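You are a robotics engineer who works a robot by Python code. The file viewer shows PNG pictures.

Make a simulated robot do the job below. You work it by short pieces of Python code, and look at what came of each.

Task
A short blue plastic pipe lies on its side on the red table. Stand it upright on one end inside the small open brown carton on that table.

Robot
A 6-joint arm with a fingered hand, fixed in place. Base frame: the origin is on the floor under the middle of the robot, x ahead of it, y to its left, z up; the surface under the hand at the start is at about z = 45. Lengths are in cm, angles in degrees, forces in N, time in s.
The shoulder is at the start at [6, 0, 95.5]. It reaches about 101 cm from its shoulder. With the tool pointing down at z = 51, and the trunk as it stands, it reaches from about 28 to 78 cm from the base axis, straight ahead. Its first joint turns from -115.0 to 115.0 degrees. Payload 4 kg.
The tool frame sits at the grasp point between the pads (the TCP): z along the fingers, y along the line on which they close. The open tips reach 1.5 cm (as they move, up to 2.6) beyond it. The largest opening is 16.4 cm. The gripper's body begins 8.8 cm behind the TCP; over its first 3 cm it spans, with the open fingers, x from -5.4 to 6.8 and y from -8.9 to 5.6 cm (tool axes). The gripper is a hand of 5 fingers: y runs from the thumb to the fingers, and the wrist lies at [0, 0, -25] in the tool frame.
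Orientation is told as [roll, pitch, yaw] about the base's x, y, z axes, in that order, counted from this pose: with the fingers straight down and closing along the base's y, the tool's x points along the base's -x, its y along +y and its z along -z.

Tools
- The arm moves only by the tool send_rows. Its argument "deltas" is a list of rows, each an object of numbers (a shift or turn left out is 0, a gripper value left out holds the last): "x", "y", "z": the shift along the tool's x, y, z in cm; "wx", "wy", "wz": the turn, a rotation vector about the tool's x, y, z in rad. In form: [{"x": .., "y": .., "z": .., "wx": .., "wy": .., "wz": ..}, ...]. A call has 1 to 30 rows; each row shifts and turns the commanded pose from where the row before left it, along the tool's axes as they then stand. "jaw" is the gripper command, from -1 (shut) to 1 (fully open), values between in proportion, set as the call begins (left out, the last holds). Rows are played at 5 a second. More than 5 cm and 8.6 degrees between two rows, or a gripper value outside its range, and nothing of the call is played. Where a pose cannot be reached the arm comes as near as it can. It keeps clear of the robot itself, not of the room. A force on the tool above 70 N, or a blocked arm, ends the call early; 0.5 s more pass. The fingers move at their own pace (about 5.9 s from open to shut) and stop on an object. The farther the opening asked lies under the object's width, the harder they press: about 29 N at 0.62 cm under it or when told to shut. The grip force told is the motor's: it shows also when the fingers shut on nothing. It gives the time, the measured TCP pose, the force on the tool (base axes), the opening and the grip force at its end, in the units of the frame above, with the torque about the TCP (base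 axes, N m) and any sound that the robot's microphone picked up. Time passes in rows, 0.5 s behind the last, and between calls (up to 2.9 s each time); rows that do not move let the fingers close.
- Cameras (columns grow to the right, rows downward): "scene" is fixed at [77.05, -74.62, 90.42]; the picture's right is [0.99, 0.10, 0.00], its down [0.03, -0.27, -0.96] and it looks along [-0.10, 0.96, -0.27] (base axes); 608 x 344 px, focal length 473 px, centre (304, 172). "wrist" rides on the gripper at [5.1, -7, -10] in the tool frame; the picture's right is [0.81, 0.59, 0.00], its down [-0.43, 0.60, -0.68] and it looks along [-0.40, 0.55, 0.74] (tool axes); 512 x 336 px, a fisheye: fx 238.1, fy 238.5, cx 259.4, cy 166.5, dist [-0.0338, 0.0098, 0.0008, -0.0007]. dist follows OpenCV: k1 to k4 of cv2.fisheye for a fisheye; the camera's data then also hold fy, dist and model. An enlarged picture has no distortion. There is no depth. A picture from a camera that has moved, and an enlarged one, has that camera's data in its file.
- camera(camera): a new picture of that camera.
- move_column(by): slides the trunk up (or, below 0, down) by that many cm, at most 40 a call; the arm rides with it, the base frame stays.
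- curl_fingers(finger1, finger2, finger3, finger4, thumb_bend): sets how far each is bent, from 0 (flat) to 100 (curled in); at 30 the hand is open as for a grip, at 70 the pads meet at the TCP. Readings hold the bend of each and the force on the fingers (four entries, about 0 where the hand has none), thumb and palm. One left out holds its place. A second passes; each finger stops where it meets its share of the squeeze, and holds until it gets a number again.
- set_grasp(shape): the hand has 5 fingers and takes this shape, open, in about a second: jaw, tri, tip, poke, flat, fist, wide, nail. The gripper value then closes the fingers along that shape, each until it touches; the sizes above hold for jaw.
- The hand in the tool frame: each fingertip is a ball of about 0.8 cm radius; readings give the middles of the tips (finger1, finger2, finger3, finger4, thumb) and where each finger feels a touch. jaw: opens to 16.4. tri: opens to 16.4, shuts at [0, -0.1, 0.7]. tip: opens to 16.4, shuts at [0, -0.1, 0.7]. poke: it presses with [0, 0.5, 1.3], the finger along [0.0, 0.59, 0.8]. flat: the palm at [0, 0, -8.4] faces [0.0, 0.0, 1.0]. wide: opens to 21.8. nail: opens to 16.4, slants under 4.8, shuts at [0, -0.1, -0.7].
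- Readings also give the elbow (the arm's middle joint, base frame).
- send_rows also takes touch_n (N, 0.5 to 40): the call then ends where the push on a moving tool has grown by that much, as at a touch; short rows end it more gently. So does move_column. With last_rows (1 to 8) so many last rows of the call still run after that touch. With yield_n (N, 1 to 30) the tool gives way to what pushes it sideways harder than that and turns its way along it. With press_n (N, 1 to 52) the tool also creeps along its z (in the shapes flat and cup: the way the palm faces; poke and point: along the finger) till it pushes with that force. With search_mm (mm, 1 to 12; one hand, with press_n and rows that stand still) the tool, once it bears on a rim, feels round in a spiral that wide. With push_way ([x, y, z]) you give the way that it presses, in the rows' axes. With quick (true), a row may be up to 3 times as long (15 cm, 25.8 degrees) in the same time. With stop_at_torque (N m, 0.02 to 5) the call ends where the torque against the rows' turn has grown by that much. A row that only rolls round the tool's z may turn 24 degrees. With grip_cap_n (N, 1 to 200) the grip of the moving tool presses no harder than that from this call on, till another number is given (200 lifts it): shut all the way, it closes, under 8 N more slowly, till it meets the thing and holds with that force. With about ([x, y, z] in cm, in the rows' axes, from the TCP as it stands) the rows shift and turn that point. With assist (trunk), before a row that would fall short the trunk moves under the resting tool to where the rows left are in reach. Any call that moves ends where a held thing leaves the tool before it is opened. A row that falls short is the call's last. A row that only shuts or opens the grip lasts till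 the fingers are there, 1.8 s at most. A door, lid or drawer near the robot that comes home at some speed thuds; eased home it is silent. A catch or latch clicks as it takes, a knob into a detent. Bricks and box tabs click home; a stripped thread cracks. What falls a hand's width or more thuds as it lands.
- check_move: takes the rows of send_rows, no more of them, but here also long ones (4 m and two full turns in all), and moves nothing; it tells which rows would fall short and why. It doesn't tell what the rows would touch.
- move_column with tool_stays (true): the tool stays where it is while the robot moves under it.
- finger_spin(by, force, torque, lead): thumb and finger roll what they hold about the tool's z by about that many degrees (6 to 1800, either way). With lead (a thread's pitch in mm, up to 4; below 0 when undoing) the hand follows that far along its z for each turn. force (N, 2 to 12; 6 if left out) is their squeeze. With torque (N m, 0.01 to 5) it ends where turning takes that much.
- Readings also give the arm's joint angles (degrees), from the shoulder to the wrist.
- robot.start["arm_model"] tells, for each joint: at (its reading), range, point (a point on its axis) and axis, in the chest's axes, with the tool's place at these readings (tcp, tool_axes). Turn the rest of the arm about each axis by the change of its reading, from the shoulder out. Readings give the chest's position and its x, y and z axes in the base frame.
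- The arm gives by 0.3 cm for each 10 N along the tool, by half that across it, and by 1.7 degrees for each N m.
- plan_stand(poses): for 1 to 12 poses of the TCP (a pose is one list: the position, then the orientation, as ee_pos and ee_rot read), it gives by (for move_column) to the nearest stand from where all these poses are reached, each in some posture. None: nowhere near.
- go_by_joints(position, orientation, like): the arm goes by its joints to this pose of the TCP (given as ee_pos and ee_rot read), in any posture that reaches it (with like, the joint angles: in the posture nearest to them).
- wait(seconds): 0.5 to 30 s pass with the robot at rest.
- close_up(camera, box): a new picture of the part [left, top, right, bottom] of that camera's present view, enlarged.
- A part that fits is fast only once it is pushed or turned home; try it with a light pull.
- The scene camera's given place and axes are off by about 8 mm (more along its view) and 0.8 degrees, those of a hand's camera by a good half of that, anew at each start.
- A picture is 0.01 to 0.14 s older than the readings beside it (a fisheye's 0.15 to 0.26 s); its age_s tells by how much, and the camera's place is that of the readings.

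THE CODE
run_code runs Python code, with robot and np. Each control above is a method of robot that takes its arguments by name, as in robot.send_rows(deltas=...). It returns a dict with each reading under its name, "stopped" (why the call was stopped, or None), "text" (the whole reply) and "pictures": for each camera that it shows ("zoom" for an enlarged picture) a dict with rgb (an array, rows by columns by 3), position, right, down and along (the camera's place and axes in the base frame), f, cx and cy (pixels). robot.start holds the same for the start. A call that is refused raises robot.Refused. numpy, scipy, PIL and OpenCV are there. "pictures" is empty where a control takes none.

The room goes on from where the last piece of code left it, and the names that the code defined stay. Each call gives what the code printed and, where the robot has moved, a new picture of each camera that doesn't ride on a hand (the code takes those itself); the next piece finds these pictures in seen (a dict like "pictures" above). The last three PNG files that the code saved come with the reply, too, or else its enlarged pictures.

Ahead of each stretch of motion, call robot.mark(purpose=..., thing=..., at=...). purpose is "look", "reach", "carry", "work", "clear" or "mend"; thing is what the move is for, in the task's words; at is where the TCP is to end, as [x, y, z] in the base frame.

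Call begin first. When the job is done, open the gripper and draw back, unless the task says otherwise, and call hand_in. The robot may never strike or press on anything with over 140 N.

Request:
begin()

```text
The code runs in /workdir/runs/start0.
time: 0.0
ee_pos: [56.79, -18.95, 81.09]
ee_rot: [0.0, 0.2, 0.0]
force: [0.7, 0.2, 0.7]
wrist_torque: [0.01, 0.03, -0.02]
width: 16.41
grip_force: 0.1
shape: jaw
bend: [30.0, 30.0, 30.0, 30.0, 30.0]
finger forces: [0.1, 0.0, 0.1, 0.0, 0.1, 0.0]
fingertips: [[8.47, -2.83, 0.66], [5.33, 7.27, 0.71], [-5.31, 7.26, 0.68], [-8.5, -2.83, 0.68], [-0.02, -8.99, 0.7]]
joint angles: [20.5, 25.1, 0.0, 99.2, 0.0, 55.7, -110.5]
elbow: [23.08, -6.42, 125.88]
trunk travel left (down, up): [-48.3, 50.7]
chest position: [0.12, -0.01, 95.52]
chest axes: [[1.0, 0.0, -0.0014], [0.0, 1.0, -0.0002], [0.0014, 0.0002, 1.0]]
at 0 s; pictures: scene
```

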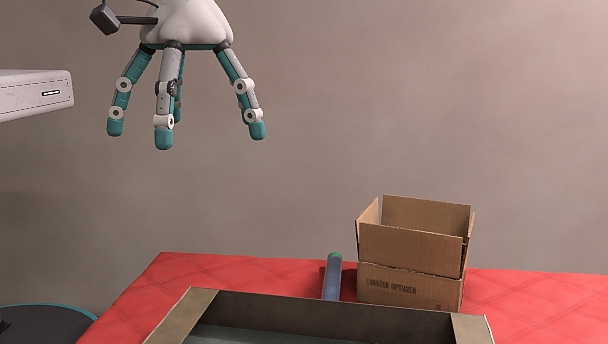

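```python
from PIL import Image
print(robot.start.keys())
print(robot.start['arm_model'])
w=robot.camera(camera='wrist')
p=w['pictures']['wrist']; print({k:v for k,v in p.items() if k!='rgb'})
W0=p
Image.fromarray(p['rgb']).resize((1536,1008),Image.LANCZOS).save('w0.png')
s=robot.camera(camera='scene')['pictures']['scene']; S0=s
print({k:v for k,v in s.items() if k!='rgb'})
Image.fromarray(s['rgb']).resize((1520,860),Image.LANCZOS).save('s0.png')
z=robot.close_up(camera='scene',box=[290,180,500,330])
Z0=z['pictures']['zoom']; print({k:v for k,v in Z0.items() if k!='rgb'},Z0['rgb'].shape)
Image.fromarray(Z0['rgb']).save('z0.png')
```

```text
dict_keys(['stopped', 'text', 'time', 'ee_pos', 'ee_rot', 'force', 'wrist_torque', 'width', 'grip_force', 'shape', 'bend', 'finger forces', 'fingertips', 'joint angles', 'elbow', 'trunk travel left (down, up)', 'chest position', 'chest axes', 'pictures', 'arm_model'])
{'at': [20.5, 25.09, 0.0, 99.18, 0.0, 55.7, -110.51], 'range': [[-112.0, 112.0], [-18.0, 155.0], [0.0, 0.0], [2.0, 147.0], [-164.0, 164.0], [-81.0, 81.0], [-172.0, 172.0]], 'point': [[5.88, -0.01, -9.96], [5.86, -0.01, 0.04], [10.05, -1.59, 9.63], [23.13, -6.49, 30.36], [35.21, -11.01, 26.31], [56.51, -18.96, 10.86], [56.52, -18.96, 3.86]], 'axis': [[0.0014, 0.0002, -1.0], [0.3502, 0.9367, 0.0006], [0.0, 0.0, 0.0], [0.3502, 0.9367, 0.0006], [0.7749, -0.2893, -0.562], [0.3502, 0.9367, 0.0007], [0.0019, 0.0, -1.0]], 'slides': [False, False, False, False, False, False, False], 'tcp': [56.55, -18.96, -14.14], 'tool_axes': [[-1.0, -0.0001, -0.0019], [-0.0001, 1.0, 0.0], [0.0019, 0.0, -1.0]]}
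{'position': array([ 51.63, -25.87,  91.19]), 'right': array([-8.094e-01,  5.873e-01,  3.000e-04]), 'down': array([0.4323, 0.5954, 0.6772]), 'along': array([ 0.3976,  0.5482, -0.7358]), 'f': 238.1, 'cx': 259.4, 'cy': 166.5, 'fy': 238.5, 'dist': array([-0.0338,  0.0098,  0.0008, -0.0007]), 'model': 'fisheye', 'age_s': 0.223}
{'position': array([ 77.05, -74.62,  90.42]), 'right': array([0.9946, 0.1037, 0.    ]), 'down': array([ 0.0281, -0.2696, -0.9626]), 'along': array([-0.0998,  0.9574, -0.2711]), 'f': 472.6, 'cx': 304.0, 'cy': 172.0, 'age_s': 0.101}
{'position': array([ 77.05, -74.62,  90.42]), 'right': array([0.9946, 0.1037, 0.    ]), 'down': array([ 0.0281, -0.2696, -0.9626]), 'along': array([-0.0998,  0.9574, -0.2711]), 'f': 1083.8, 'cx': 95.3, 'cy': -18.3, 'age_s': 0.101} (344, 608, 3)
at 0 s; pictures: w0.png, s0.png, z0.png
```

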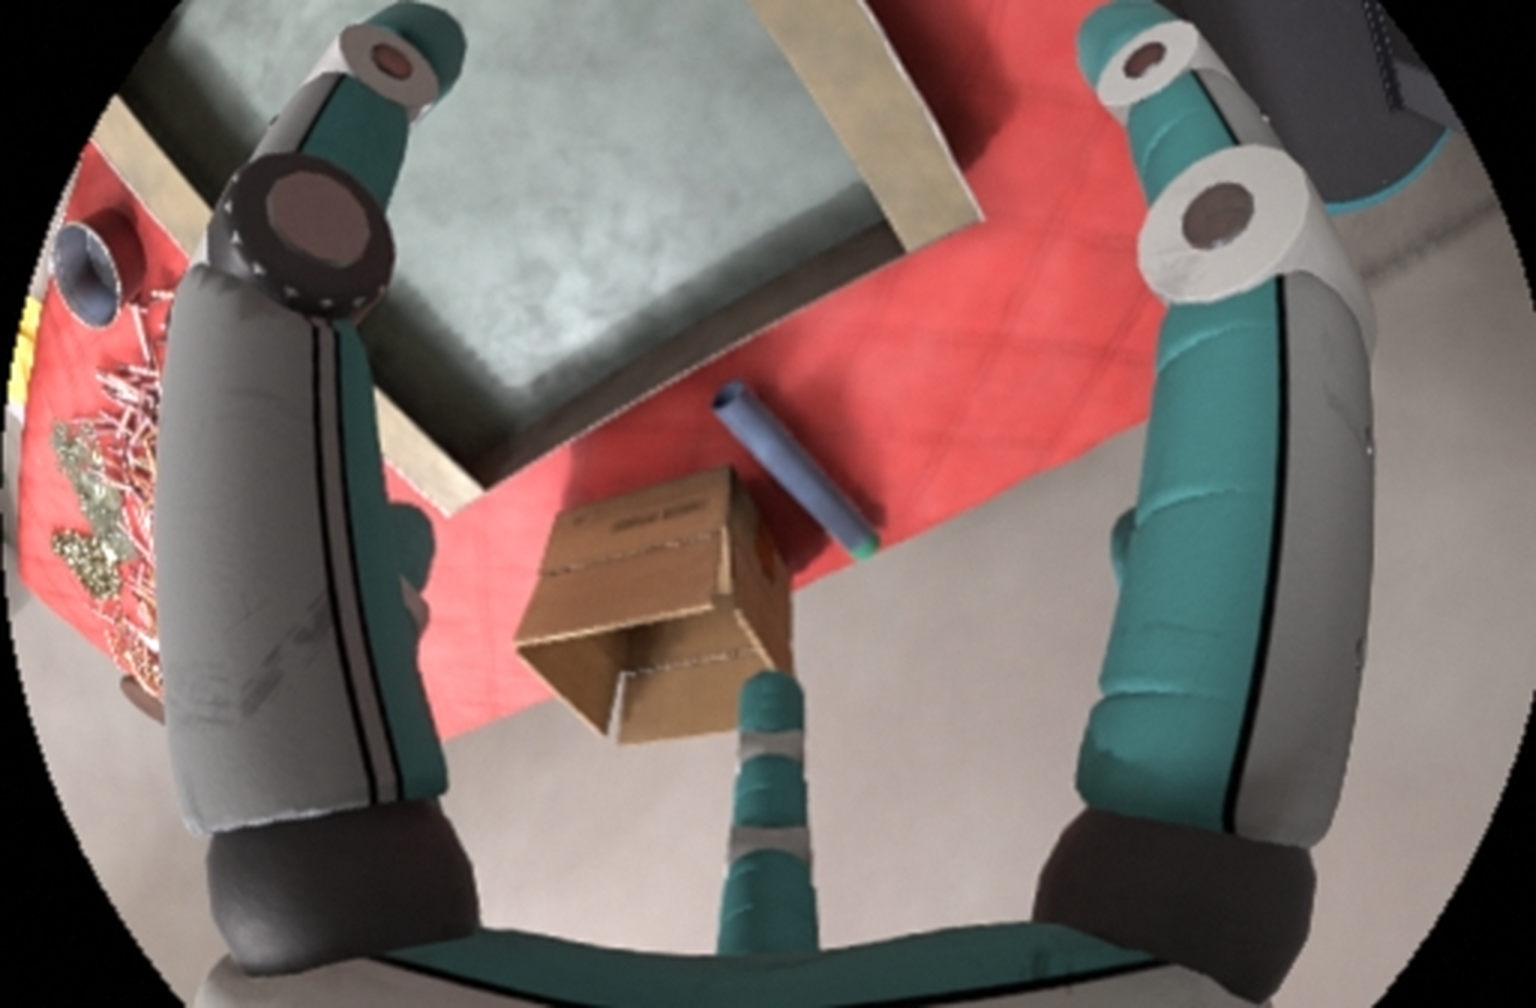

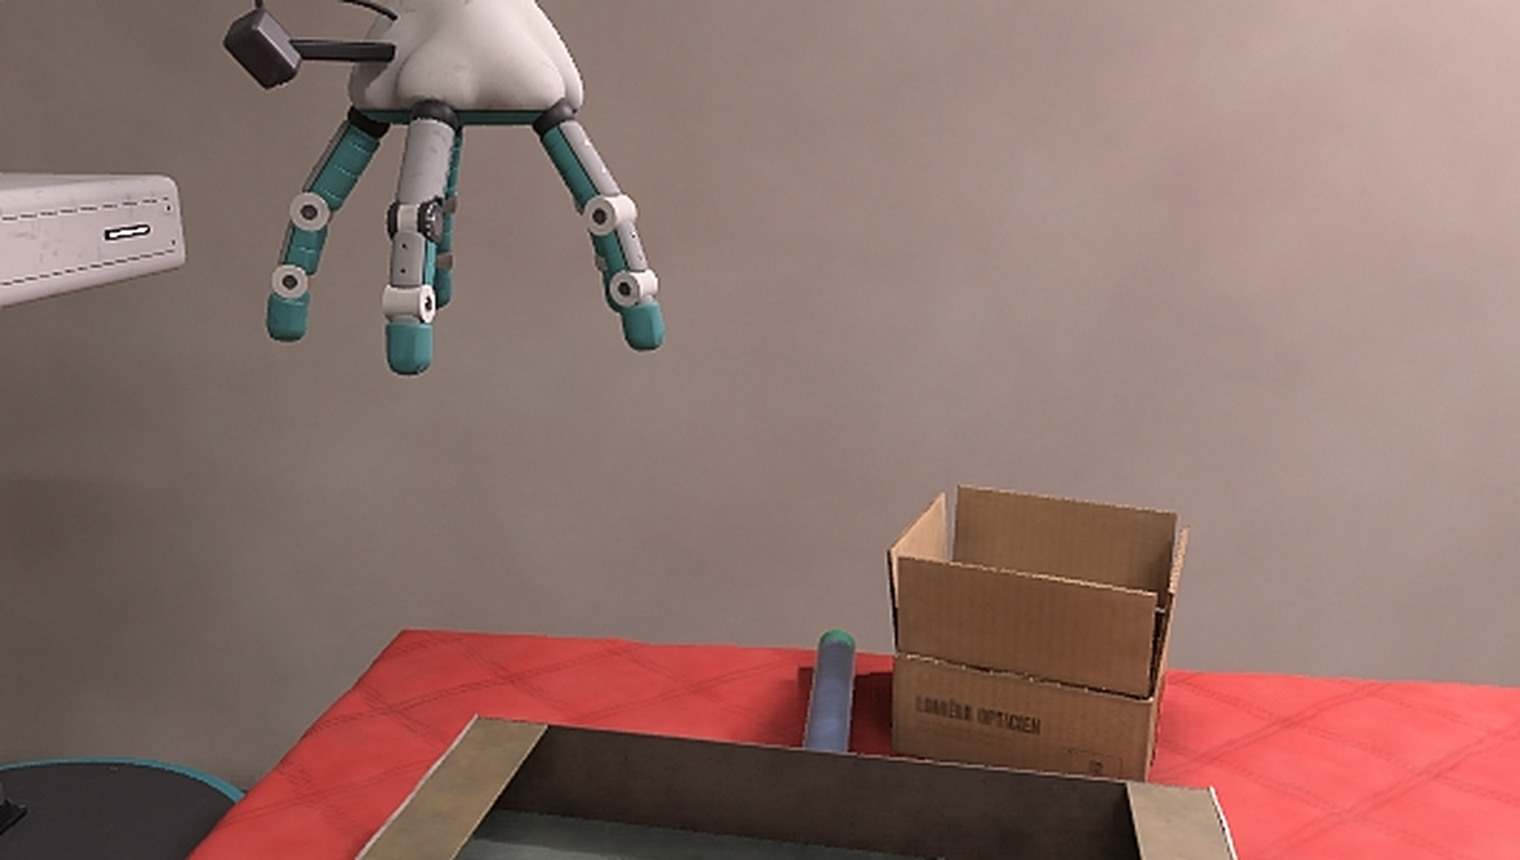

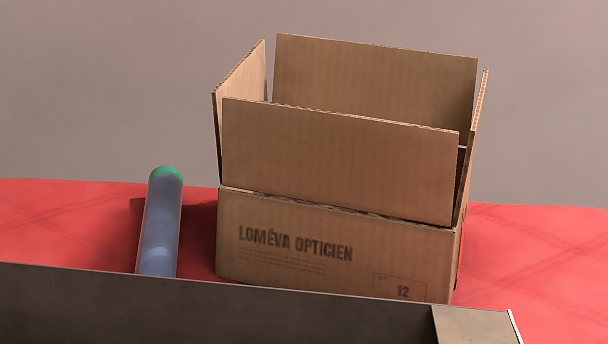

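```python
def zoom(cam,box,name,scale=2):
    z=robot.close_up(camera=cam,box=box)['pictures']['zoom']
    im=Image.fromarray(z['rgb']); im=im.resize((im.width*scale,im.height*scale),Image.LANCZOS); im.save(name)
    print(name,{k:v for k,v in z.items() if k!='rgb'},z['rgb'].shape)
    return z
Z1=zoom('scene',[300,240,400,310],'z1.png')
Z2=zoom('wrist',[220,115,310,195],'z2.png')
Z3=zoom('wrist',[160,145,290,255],'z3.png')
```

```text
z1.png {'position': array([ 77.05, -74.62,  90.42]), 'right': array([0.9946, 0.1037, 0.    ]), 'down': array([ 0.0281, -0.2696, -0.9626]), 'along': array([-0.0998,  0.9574, -0.2711]), 'f': 2322.3, 'cx': 77.9, 'cy': -334.2, 'age_s': 0.101} (344, 608, 3)
z2.png {'position': array([ 51.63, -25.87,  91.19]), 'right': array([-8.094e-01,  5.873e-01,  3.000e-04]), 'down': array([0.4323, 0.5954, 0.6772]), 'along': array([ 0.3976,  0.5482, -0.7358]), 'f': 1311.6, 'cx': 223.2, 'cy': 322.1, 'age_s': 0.223} (512, 512, 3)
z3.png {'position': array([ 51.63, -25.87,  91.19]), 'right': array([-8.094e-01,  5.873e-01,  3.000e-04]), 'down': array([0.4323, 0.5954, 0.6772]), 'along': array([ 0.3976,  0.5482, -0.7358]), 'f': 840.3, 'cx': 397.3, 'cy': 119.8, 'age_s': 0.223} (512, 512, 3)
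at 0 s; pictures: z1.png, z2.png, z3.png
```

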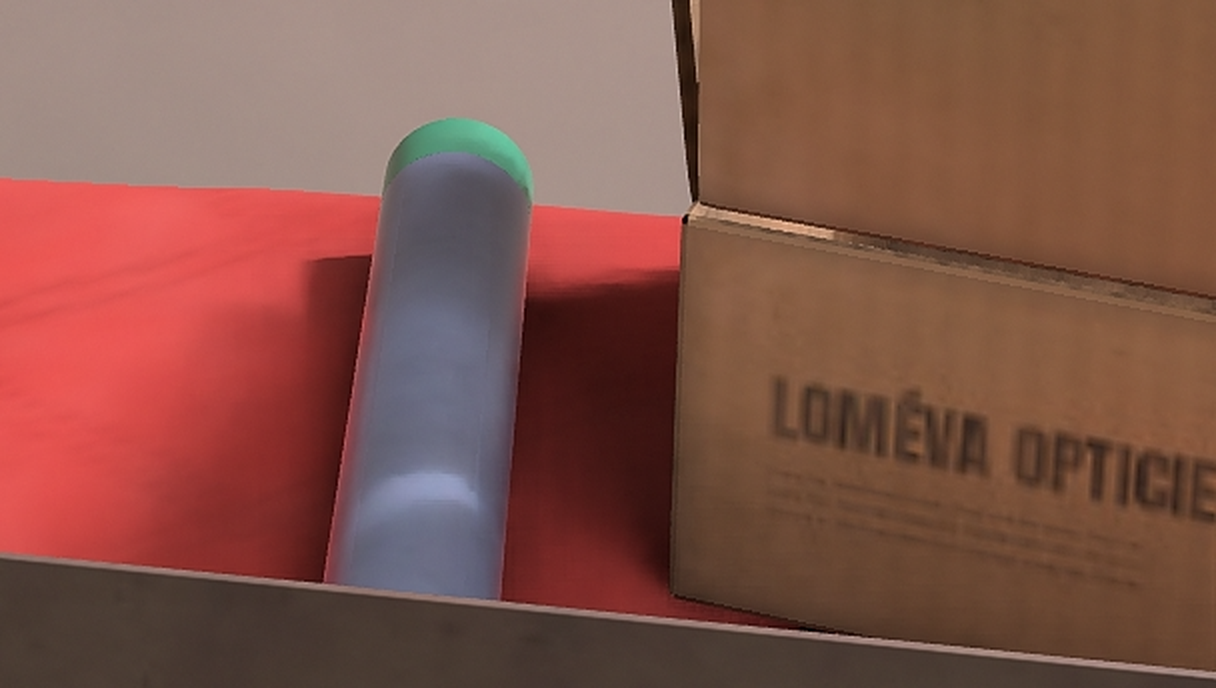

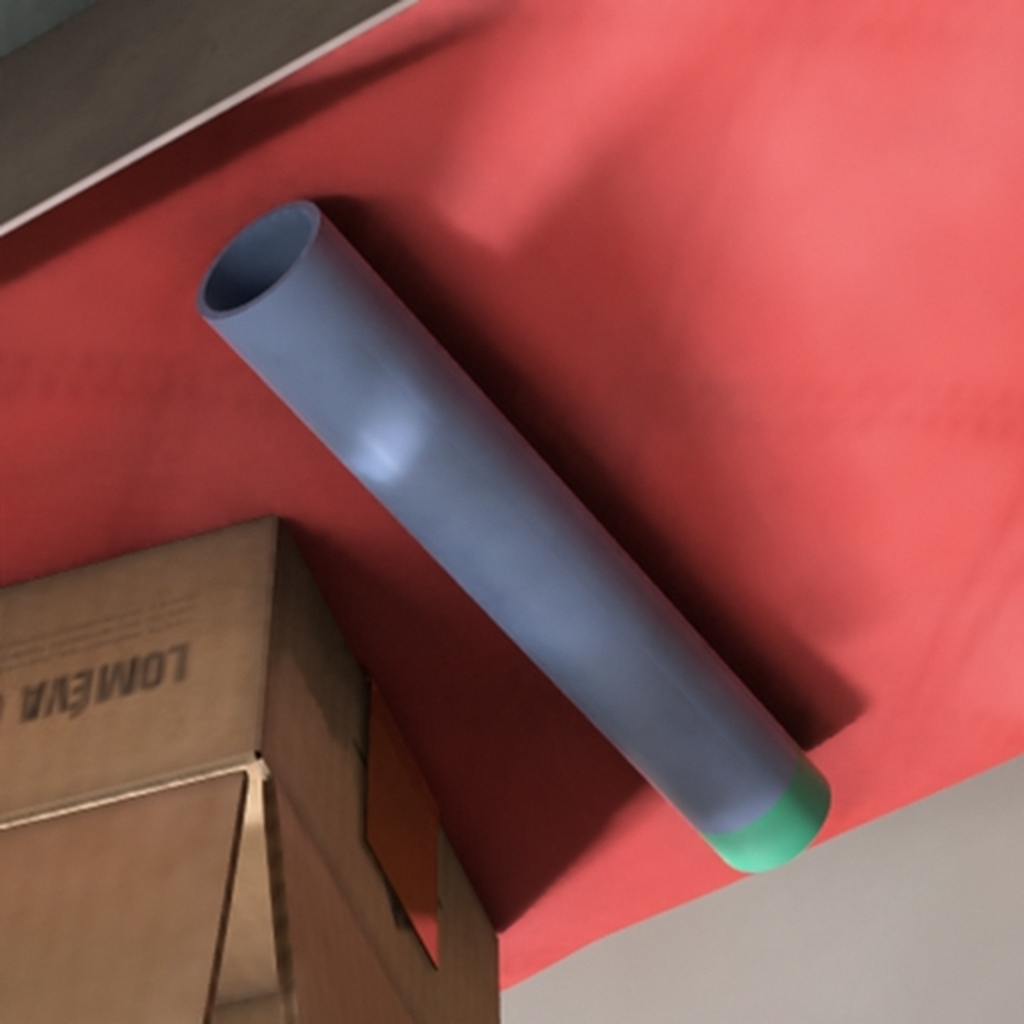

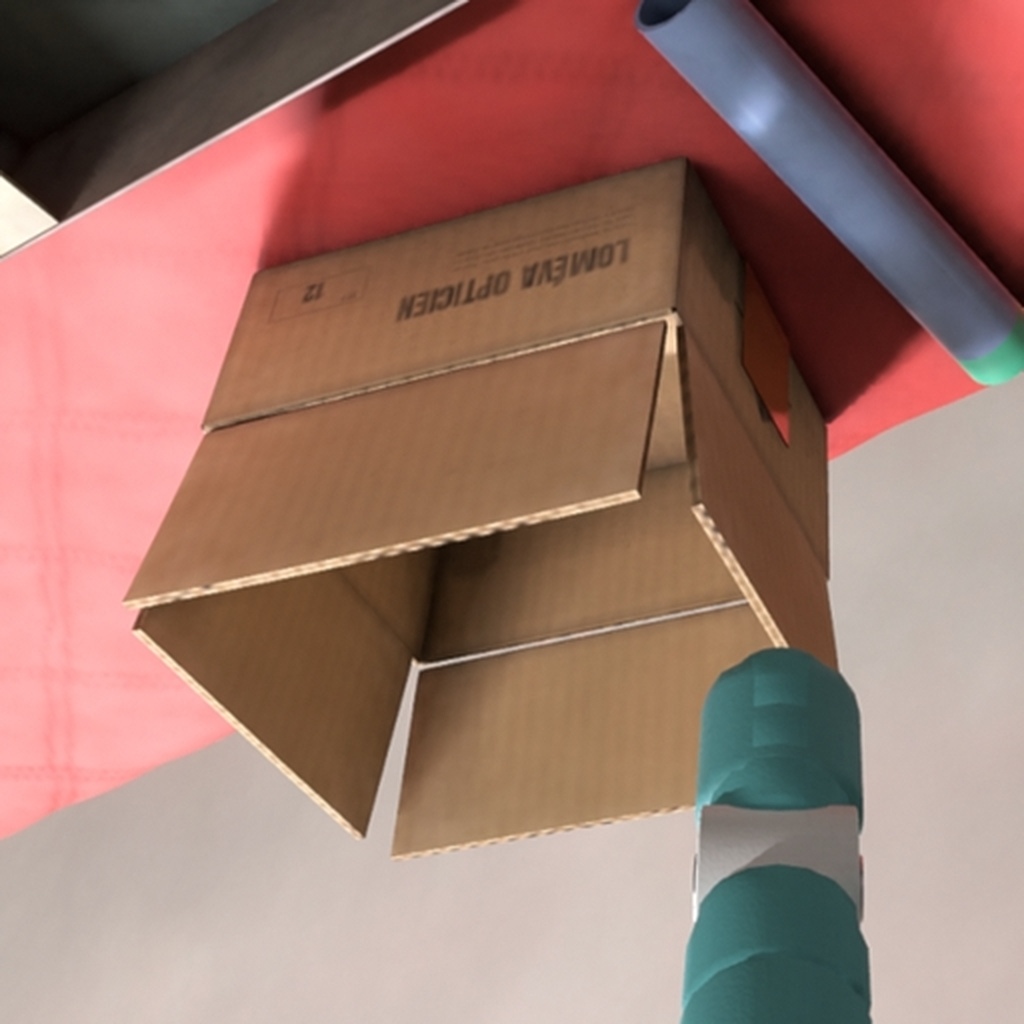

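```python
import cv2
np.set_printoptions(precision=2,suppress=True,linewidth=150)
def ray(P,u,v,s=1):
    u=(u+0.5)/s-0.5 if s!=1 else u; v=(v+0.5)/s-0.5 if s!=1 else v
    if P.get('model')=='fisheye':
        K=np.array([[P['f'],0,P['cx']],[0,P['fy'],P['cy']],[0,0,1]])
        x,y=cv2.fisheye.undistortPoints(np.array([[[u,v]]],float),K,np.array(P['dist']))[0,0]
    else:
        x=(u-P['cx'])/P['f']; y=(v-P['cy'])/P['f']
    d=x*P['right']+y*P['down']+P['along']
    return np.array(P['position'],float),d/np.linalg.norm(d)
def tri(*rays):
    A=np.zeros((3,3));b=np.zeros(3)
    for o,d in rays:
        M=np.eye(3)-np.outer(d,d);A+=M;b+=M@o
    p=np.linalg.solve(A,b)
    return p,[round(float(np.linalg.norm(np.cross(p-o,d))),2) for o,d in rays]
def onz(r,z):
    o,d=r; return o+d*(z-o[2])/d[2]
def proj(P,p,s=1):
    q=np.array(p)-P['position']; x,y,z=q@P['right'],q@P['down'],q@P['along']
    if P.get('model')=='fisheye':
        r=np.hypot(x,y);th=np.arctan2(r,z);k=P['dist']
        td=th*(1+k[0]*th**2+k[1]*th**4+k[2]*th**6+k[3]*th**8)
        uv=np.array([P['cx']+P['f']*td*x/r,P['cy']+P['fy']*td*y/r])
    else: uv=np.array([P['cx']+P['f']*x/z,P['cy']+P['f']*y/z])
    return (uv+0.5)*s-0.5
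C={'fbl':(ray(Z1,672,595,2),ray(Z3,686,157,2)),
'ftl':(ray(Z1,685,218,2),ray(Z3,675,311,2)),
'ftr':(ray(Z0,457,229),ray(Z3,203,429,2)),
'ffl':(ray(Z0,222,97),ray(Z3,640,494,2)),
'ffr':(ray(Z0,459,131),ray(Z3,124,603,2)),
'lfn':(ray(Z0,212,92),ray(Z3,697,507,2)),
'rfn':(ray(Z0,473,132),ray(Z3,136,628,2)),
'rff':(ray(Z0,487,68),ray(Z3,364,837,2)),
'bfr':(ray(Z0,478,57),ray(Z3,393,857,2)),
'green':(ray(Z1,459,192,2),ray(Z2,773,815,2))}
for k,v in C.items(): print(k,*tri(*v))
for z in (44,45,46):
    print(z,'fbl',onz(ray(Z3,686,157,2),z),'fbr',onz(ray(Z3,255,272,2),z),'bbl',onz(ray(Z3,828,424,2),z))
    print('  pipe',onz(ray(Z2,259,260,2),z+1.6),onz(ray(Z2,773,815,2),z+1.6))
```

```text
fbl [78.51  4.16 43.37] [0.21, 0.21]
ftl [78.57  4.29 51.2 ] [0.14, 0.14]
ftr [95.79 -1.23 51.56] [0.16, 0.16]
ffl [78.65  3.47 59.39] [0.03, 0.03]
ffr [95.04 -2.29 59.8 ] [0.05, 0.05]
lfn [77.9   5.25 59.08] [0.02, 0.02]
rfn [96.42 -0.84 59.26] [0.06, 0.06]
rff [100.82  13.63  58.98] [0.08, 0.08]
bfr [100.29  14.78  59.5 ] [0.06, 0.06]
green [73.88 19.1  44.22] [0.18, 0.18]
44 fbl [77.93  3.61 44.  ] fbr [95.09 -1.67 44.  ] bbl [82.23 18.69 44.  ]
  pipe [73.04 -3.01 45.6 ] [73.05 17.62 45.6 ]
45 fbl [77.37  2.99 45.  ] fbr [94.17 -2.18 45.  ] bbl [81.58 17.75 45.  ]
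  pipe [72.57 -3.51 46.6 ] [72.58 16.66 46.6 ]
46 fbl [76.82  2.36 46.  ] fbr [93.25 -2.7  46.  ] bbl [80.93 16.8  46.  ]
  pipe [72.1  -4.01 47.6 ] [72.11 15.71 47.6 ]
at 0 s; pictures: none, as the robot has not moved
```

```python
from scipy.spatial.transform import Rotation as Ro, Slerp
from scipy.optimize import least_squares
zt=43.3
print('table edge wrist',[onz(ray(Z2,u,v,2),zt) for u,v in [(502,988),(600,940),(820,846),(1020,755)]],onz(ray(W0,1145,422,3),zt),onz(ray(W0,450,738,3),zt))
print('table edge scene',[onz(ray(Z1,u,v,2),zt) for u,v in [(2,179),(378,197),(535,207),(680,216)]])
print('tray corners',tri(ray(S0,476,716,2.5),ray(W0,985,219,3)),tri(ray(S0,1213,788,2.5),ray(W0,450,516,3)))
R0=np.diag([-1.,1,-1])
def R_of(rpy): return Ro.from_euler('xyz',rpy,degrees=True).as_matrix()@R0
def rpy_of(R): return Ro.from_matrix(R@R0.T).as_euler('xyz',degrees=True)
def rot(ax,deg): 
    ax=np.array(ax,float); return Ro.from_rotvec(ax/np.linalg.norm(ax)*np.radians(deg)).as_matrix()
st=robot.start
Rs=R_of(st['ee_rot']); print(Rs.T@(W0['position']-st['ee_pos']),Rs.T@W0['right'],Rs.T@W0['down'],Rs.T@W0['along'])
AM=st['arm_model']
def fk(q,chest):
    R=np.eye(3);t=np.zeros(3);pts=[]
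    for i in range(7):
        ax=np.array(AM['axis'][i]);p=np.array(AM['point'][i]); pts.append(R@p+t+chest)
        if np.linalg.norm(ax)<.5: continue
        Ri=rot(ax,q[i]-AM['at'][i]); t=R@(p-Ri@p)+t; R=R@Ri
    return R@np.array(AM['tcp'])+t+chest, R@np.array(AM['tool_axes']).T, pts
idx=[0,1,3,4,5,6]
def ik(p,R,chest,q0):
    def f(x):
        q=np.zeros(7);q[idx]=x;pp,RR,_=fk(q,chest)
        return np.r_[pp-p,30*Ro.from_matrix(RR@R.T).as_rotvec()]
    lo=np.array(AM['range'])[idx,0];hi=np.array(AM['range'])[idx,1]
    r=least_squares(f,np.clip(np.array(q0)[idx],lo+.01,hi-.01),bounds=(lo,hi))
    q=np.zeros(7);q[idx]=r.x;return q,np.linalg.norm(r.fun)
def Rgrasp(al,ro,u=np.array([0,1.,0])):
    x=u;z=np.array([0,0,-1.]);y=np.cross(z,x);R=np.c_[x,y,z]
    R=R@rot([0,1,0],-al)
    return rot(u,-ro)@R
def Rplace(al,az):
    a=np.radians(al);z=np.array([np.cos(a),0,-np.sin(a)]);x=np.array([np.sin(a),0,np.cos(a)])
    return rot([0,0,1],az)@np.c_[x,np.cross(z,x),z]
Rg=Rgrasp(30,10);print(Rg,rpy_of(Rg))
pg=np.array([73.5,16,45.3])
for dz in (0,-5,-10,-15,-20):
    ch=np.array([0.12,0,95.5+dz])
    print(dz,'grasp',*ik(pg,Rg,ch,[-20,70,0,50,20,60,10]))
    print(dz,'pre',*ik(pg-10*Rg[:,2],Rg,ch,[-20,70,0,50,20,60,10]))
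    print(dz,'up',*ik(pg+[0,0,10],Rg,ch,[-20,70,0,50,20,60,10]))
    for az,q0 in ((-17,[-12,60,0,60,80,30,10]),(40,[0,60,0,60,-80,30,150])):
        for z in (80,62): print('   ',az,z,*ik(np.array([90,8.7,z]),Rplace(30,az),ch,q0))
print(robot.plan_stand(poses=[list(pg)+list(rpy_of(Rg)),[90,8.7,80]+list(rpy_of(Rplace(30,-17))),[90,8.7,62]+list(rpy_of(Rplace(30,-17)))])['text'])
```

```text
table edge wrist [array([83.98, 21.38, 43.3 ]), array([80.6 , 21.29, 43.3 ]), array([73.74, 21.57, 43.3 ]), array([67.81, 21.63, 43.3 ])] [44.77 21.56 43.3 ] [149.9   20.51  43.3 ]
table edge scene [array([63.58, 20.84, 43.3 ]), array([72.12, 20.82, 43.3 ]), array([75.65, 20.68, 43.3 ]), array([78.89, 20.57, 43.3 ])]
tray corners (array([50.4 , -6.83, 50.81]), [0.61, 0.61]) (array([ 97.13, -10.84,  51.11]), [0.17, 0.17])
[  5.2   -6.92 -10.08] [0.81 0.59 0.  ] [-0.43  0.6  -0.68] [-0.4   0.55  0.73]
[[ 0.09  0.98  0.15]
 [ 0.87  0.   -0.5 ]
 [-0.49  0.17 -0.85]] [ 11.51 -29.5  -95.73]
0 grasp [-24.11  99.14   0.    25.16 -34.85  64.89  44.51] 7.408032128117335e-14
0 pre [-28.31  84.01   0.    41.47 -34.06  65.87  48.36] 4.546797243190544e-14
0 up [-24.11  79.58   0.    48.   -35.8   62.21  46.62] 4.7264171039306224e-14
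    -17 80 [-13.37  52.91   0.    74.24  83.32 -26.16  23.77] 1.686046395733245e-13
    -17 62 [-13.37  73.72   0.    63.98  63.85 -29.19  45.68] 3.7937607561388536e-14
    40 80 [  4.41  57.12   0.    66.32 -97.31 -37.65 163.09] 5.897213000543093e-14
    40 62 [  4.41  78.03   0.    54.84 -84.99 -37.46 147.58] 7.6141752352068e-14
-5 grasp [-24.11  87.62   0.    40.   -35.81  62.18  46.65] 4.3348842823960425e-14
-5 pre [-28.31  76.69   0.    48.01 -33.87  66.51  47.89] 6.75511246375719e-14
-5 up [-24.1   72.89   0.    53.2  -35.35  63.42  45.65] 1.0406746568149299e-10
    -17 80 [-13.37  48.44   0.    74.36  92.2  -25.99  13.88] 7.510846809251234e-13
    -17 62 [-13.37  67.2    0.    68.51  67.16 -28.37  41.91] 4.08052468348743e-14
    40 80 [   4.4    52.81    0.     66.45 -102.57  -38.37  169.76] 2.113313618056565e-10
    40 62 [  4.41  71.3    0.    60.   -87.03 -37.35 150.15] 9.09252180976808e-14
-10 grasp [-24.11  79.58   0.    48.   -35.8   62.21  46.62] 4.7264171039306224e-14
-10 pre [-28.3   70.55   0.    52.15 -33.4   68.18  46.68] 4.5968559967174796e-14
-10 up [-24.1   67.11   0.    56.53 -34.68  65.43  44.08] 6.227796572706794e-14
    -17 80 [-13.37  44.61   0.    73.36 101.93 -26.58   3.03] 4.45793124039137e-14
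    -17 62 [-13.37  61.26   0.    71.68  72.08 -27.4   36.34] 7.915373082864339e-11
    40 80 [   4.5    48.39    0.     67.9  -103.98  -38.89  172.  ] 0.9214129723721783
    40 62 [  4.41  65.33   0.    63.52 -90.25 -37.29 154.2 ] 7.553650271626073e-13
-15 grasp [-24.1   72.89   0.    53.2  -35.35  63.42  45.65] 1.0406746568149299e-10
-15 pre [-28.3   65.28   0.    54.51 -32.81  70.62  44.98] 5.579647862610859e-14
-15 up [-24.1   62.08   0.    58.31 -33.89  68.11  42.09] 3.371667436109264e-13
    -17 80 [-13.37  41.48   0.    71.2  111.74 -28.12  -8.  ] 3.486331432976659e-14
    -17 62 [-13.37  55.87   0.    73.62  78.63 -26.53  29.  ] 4.613085887008734e-12
    40 80 [   4.65   44.18    0.     69.68 -103.43  -39.23  172.  ] 2.378691438597267
    40 62 [  4.41  60.01   0.    65.65 -94.43 -37.42 159.46] 4.894768838900006e-14
-20 grasp [-24.1   67.11   0.    56.53 -34.68  65.43  44.08] 6.227796572706794e-14
-20 pre [-28.3   60.78   0.    55.35 -32.17  73.7   42.92] 2.3013160490846935e-14
-20 up [-24.1   57.77   0.    58.7  -33.1   71.38  39.79] 5.668132569691562e-10
    -17 80 [-13.37  39.13   0.    67.8  120.9  -30.68 -18.5 ] 4.681773676950046e-13
    -17 62 [-13.37  51.05   0.    74.42  86.73 -26.01  19.97] 4.023792003262483e-14
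    40 80 [   4.82   40.45    0.     70.76 -102.83  -39.6   172.  ] 3.9508330745437727
    40 62 [  4.41  55.31   0.    66.52 -99.36 -37.88 165.67] 5.521030754219741e-11
by: -20.0
at 0 s; pictures: scene
```

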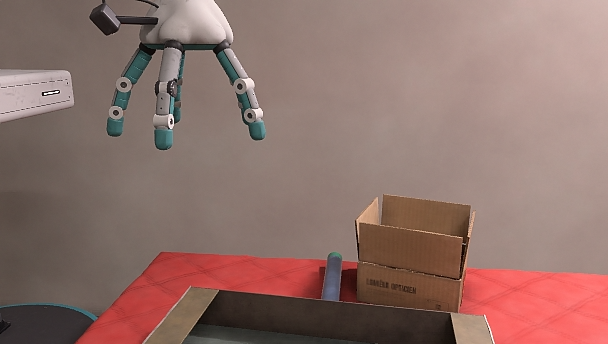

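```python
ZH=zoom('scene',[80,0,290,160],'zh.png',2)
from PIL import ImageDraw
im=Image.open('zh.png');d=ImageDraw.Draw(im)
for t in st['fingertips']:
    p=np.array(st['ee_pos'])+Rs@np.array(t);u,v=proj(ZH,p,2);r=0.8*ZH['f']*2/((p-ZH['position'])@ZH['along'])
    d.ellipse([u-r,v-r,u+r,v+r],outline='yellow');print(u,v,r)
im.save('zh.png')
im=Image.fromarray(W0['rgb']).resize((1536,1008),Image.LANCZOS);d=ImageDraw.Draw(im)
for t in st['fingertips']:
    p=np.array(st['ee_pos'])+Rs@np.array(t);u,v=proj(W0,p,3);r=0.8*W0['f']*3/np.linalg.norm(p-W0['position'])
    d.ellipse([u-r,v-r,u+r,v+r],outline='yellow')
im.save('w0m.png')
```

```text
zh.png {'position': array([ 77.05, -74.62,  90.42]), 'right': array([0.99, 0.1 , 0.  ]), 'down': array([ 0.03, -0.27, -0.96]), 'along': array([-0.1 ,  0.96, -0.27]), 'f': 1016.0, 'cx': 559.9, 'cy': 369.8, 'age_s': 0.101} (344, 608, 3)
284.52712353780976 542.3474385312995 28.947535187264343
533.3840782715548 490.75222357746964 24.80707938111625
857.211784232671 496.34175806248976 25.218674995736414
888.3480788446648 556.9072480206052 29.835920999081466
491.65940382275653 596.2713791043103 32.88639274457346
at 0 s; pictures: zh.png, w0m.png
```

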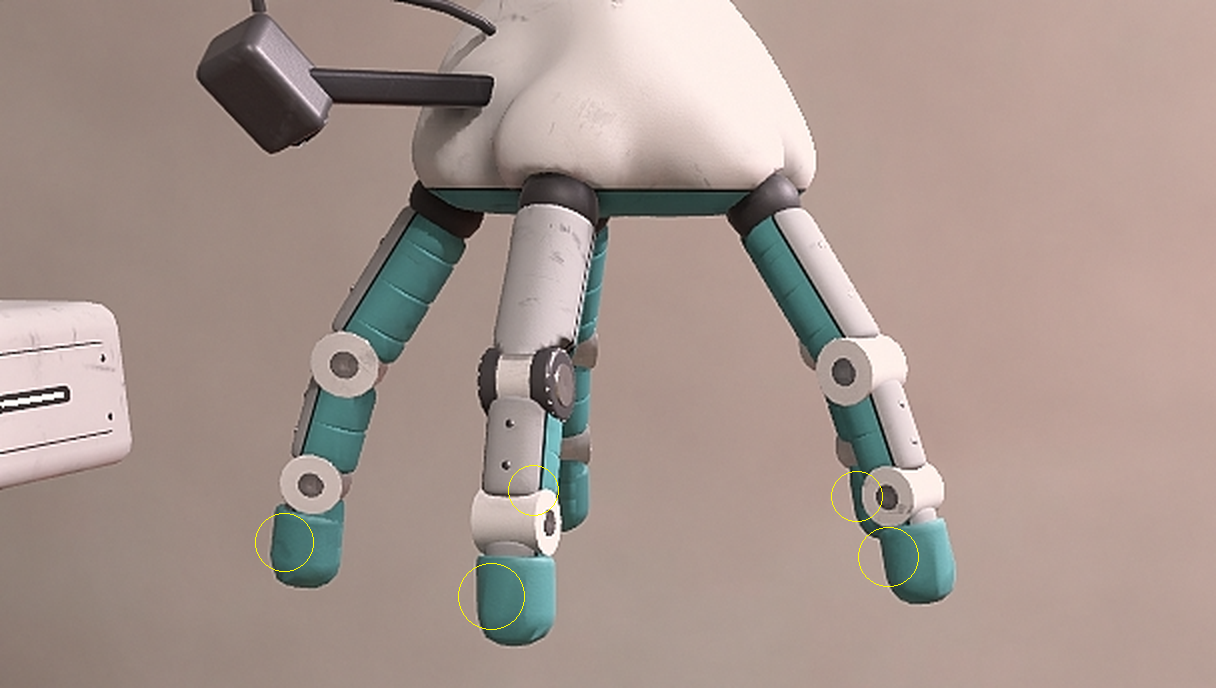

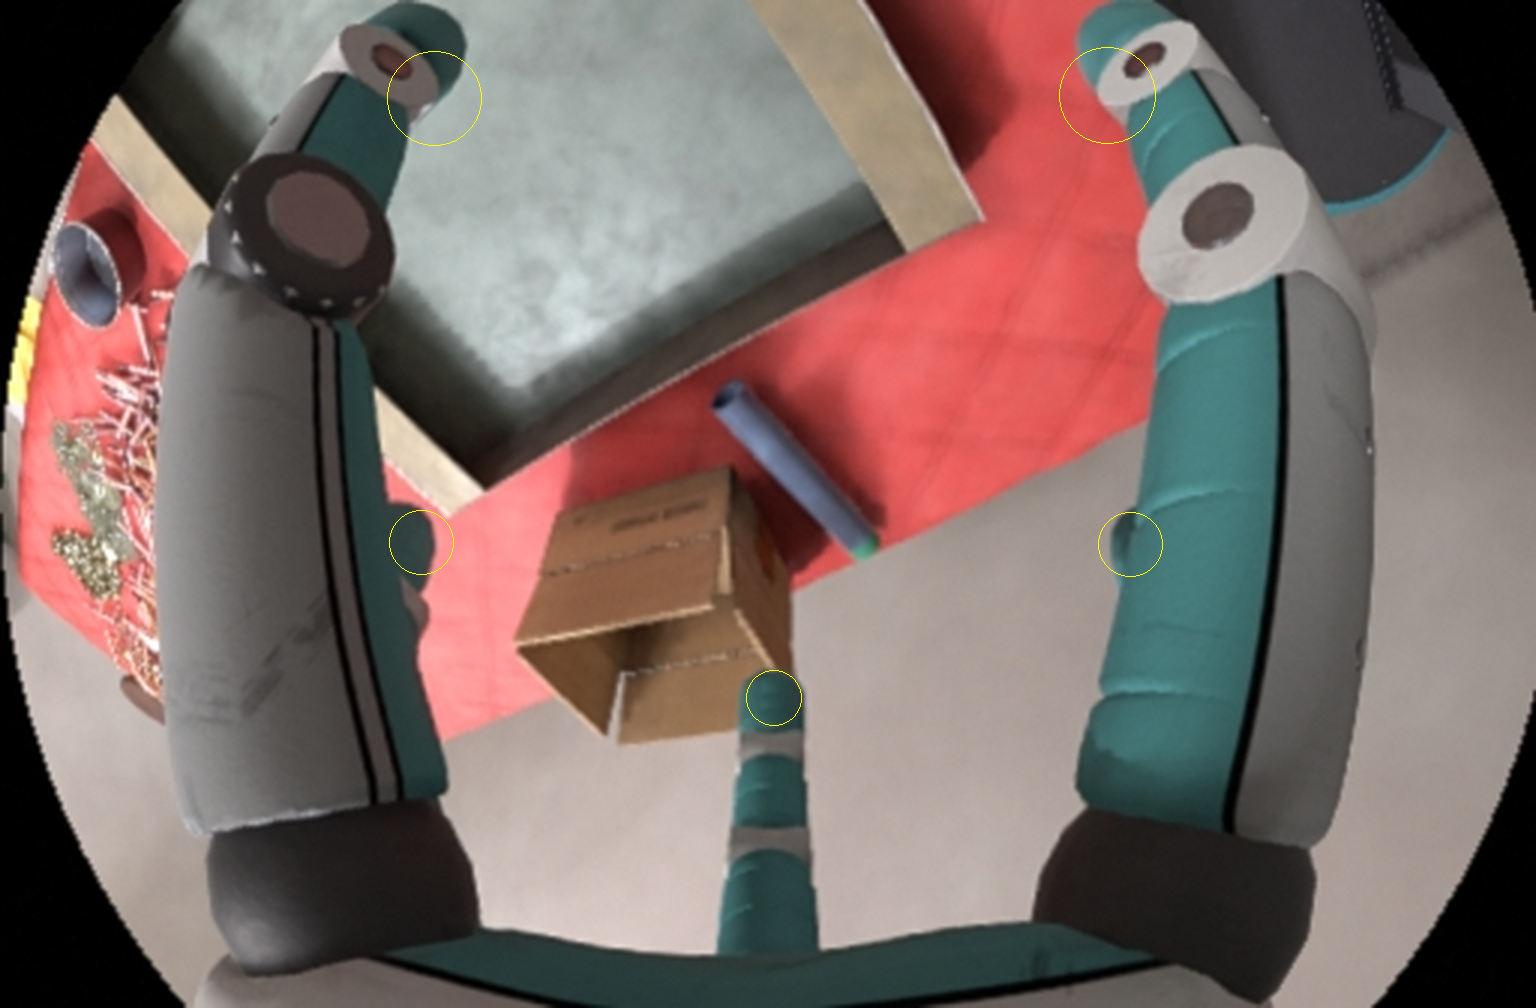

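```python
def P6(p,R): return [float(x) for x in list(p)+list(rpy_of(R))]
for al,ro in ((30,10),(25,10),(30,15),(30,0)):
    print(al,ro,robot.plan_stand(poses=[P6(pg-[0,0,.7],Rgrasp(al,ro))])['text'])
for az in (25,30,40):
    print(az,robot.plan_stand(poses=[P6([91,10,80],Rplace(30,az)),P6([91,10,61],Rplace(30,az))])['text'])
def row_between(p0,Ra,p1,Rb):
    d=Ra.T@(np.array(p1)-p0);w=Ro.from_matrix(Ra.T@Rb).as_rotvec()
    return dict(zip(['x','y','z','wx','wy','wz'],[float(a) for a in np.r_[d,w]]))
p0=np.array(st['ee_pos'])
print(robot.check_move(deltas=[row_between(p0,Rs,pg-10*Rg[:,2],Rg),{'z':10}])['text'])
```

```text
30 10 by: -30.0
25 10 by: -20.0
30 15 by: -30.0
30 0 by: None
25 by: -10.0
30 by: -10.0
40 by: -10.0
every row is in reach
fingertips at the last pose, as now bent (base frame): [[71.6, 23.0, 40.2], [81.3, 20.2, 43.6], [80.4, 11.1, 48.8], [70.1, 8.3, 48.6], [64.8, 15.7, 43.3]]
at 0 s; pictures: scene
```

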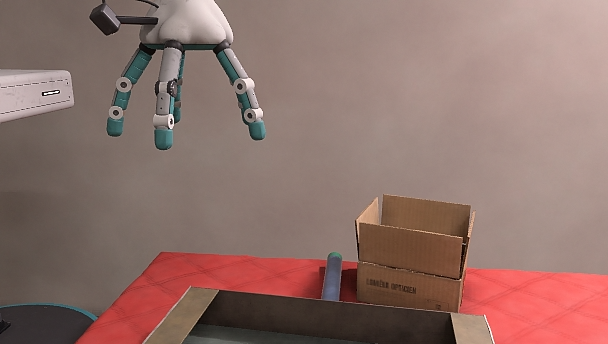

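```python
LOG=[]
def show(r,keys=('stopped','time','ee_pos','ee_rot','force','wrist_torque','width','grip_force','bend','finger forces','fingertips','joint angles','chest position')):
    global cur
    cur=r;LOG.append(r)
    print(r['text'])
def pose(): return np.array(cur['ee_pos'],float),R_of(cur['ee_rot'])
robot.mark(purpose='reach',thing='blue plastic pipe',at=[73.5,16.0,45.3])
show(robot.set_grasp(shape='tri'))
show(robot.move_column(by=-12))
W1=robot.camera(camera='wrist')['pictures']['wrist'];T1=pose()
Image.fromarray(W1['rgb']).resize((1536,1008),Image.LANCZOS).save('w1.png')
def boxof(P,pts,m=8):
    uv=np.array([proj(P,p) for p in pts]);h,w=P['rgb'].shape[:2]
    return [int(max(0,uv[:,0].min()-m)),int(max(0,uv[:,1].min()-m)),int(min(w,uv[:,0].max()+m)),int(min(h,uv[:,1].max()+m))]
Z4=zoom('wrist',boxof(W1,[[73.5,-3,45],[73.5,19,45],[83,19,43.3],[78.5,4,51]],14),'z4.png')
Z5=zoom('wrist',boxof(W1,[tri(*v)[0] for k,v in C.items() if k!='green']+[[83,20,59]],6),'z5.png')
```

```text
time: 0.9
ee_pos: [56.77, -18.95, 81.1]
ee_rot: [0.0, 0.2, 0.0]
force: [0.5, 0.1, 0.2]
wrist_torque: [-0.02, -0.02, 0.02]
width: 16.41
grip_force: 0.2
shape: tri
bend: [0.0, 30.0, 30.0, 0.0, 23.0]
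finger forces: [0.0, 0.1, 0.0, 0.0, 0.0, 0.1]
fingertips: [[11.21, -3.64, -1.02], [5.33, 7.27, 0.71], [-5.31, 7.26, 0.68], [-11.2, -3.58, -1.05], [-0.02, -8.99, 0.7]]
joint angles: [20.5, 25.1, 0.0, 99.2, 0.0, 55.8, -110.5]
elbow: [23.08, -6.42, 125.88]
trunk travel left (down, up): [-48.3, 50.7]
chest position: [0.12, -0.02, 95.52]
chest axes: [[1.0, 0.0, -0.0015], [0.0, 1.0, -0.0002], [0.0015, 0.0002, 1.0]]
time: 2.9
ee_pos: [56.8, -18.91, 69.18]
ee_rot: [0.0, 0.2, 0.0]
force: [0.1, 0.3, 0.2]
wrist_torque: [-0.01, -0.02, 0.01]
width: 16.39
grip_force: 0.0
shape: tri
bend: [0.0, 30.0, 30.0, 0.0, 30.0]
finger forces: [0.0, 0.1, 0.1, 0.0, 0.0, 0.0]
fingertips: [[11.31, -3.64, -1.14], [5.33, 7.27, 0.71], [-5.31, 7.26, 0.68], [-11.28, -3.64, -1.09], [-0.02, -8.99, 0.7]]
joint angles: [20.5, 25.1, 0.0, 99.2, 0.0, 55.8, -110.5]
elbow: [23.46, -6.29, 113.99]
trunk travel left (down, up): [-36.3, 62.7]
chest position: [0.04, 0.1, 83.5]
chest axes: [[1.0, 0.0, -0.0014], [0.0, 1.0, -0.0001], [0.0014, 0.0001, 1.0]]
z4.png {'position': array([ 51.51, -25.85,  79.15]), 'right': array([-0.81,  0.59, -0.  ]), 'down': array([0.43, 0.6 , 0.68]), 'along': array([ 0.4 ,  0.55, -0.74]), 'f': 1340.3, 'cx': 221.8, 'cy': 82.9, 'age_s': 0.206} (512, 512, 3)
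z5.png {'position': array([ 51.51, -25.85,  79.15]), 'right': array([-0.81,  0.59, -0.  ]), 'down': array([0.43, 0.6 , 0.68]), 'along': array([ 0.4 ,  0.55, -0.74]), 'f': 853.6, 'cx': 465.6, 'cy': -49.8, 'age_s': 0.206} (512, 512, 3)
at 3 s; pictures: scene, w1.png, z4.png, z5.png
```

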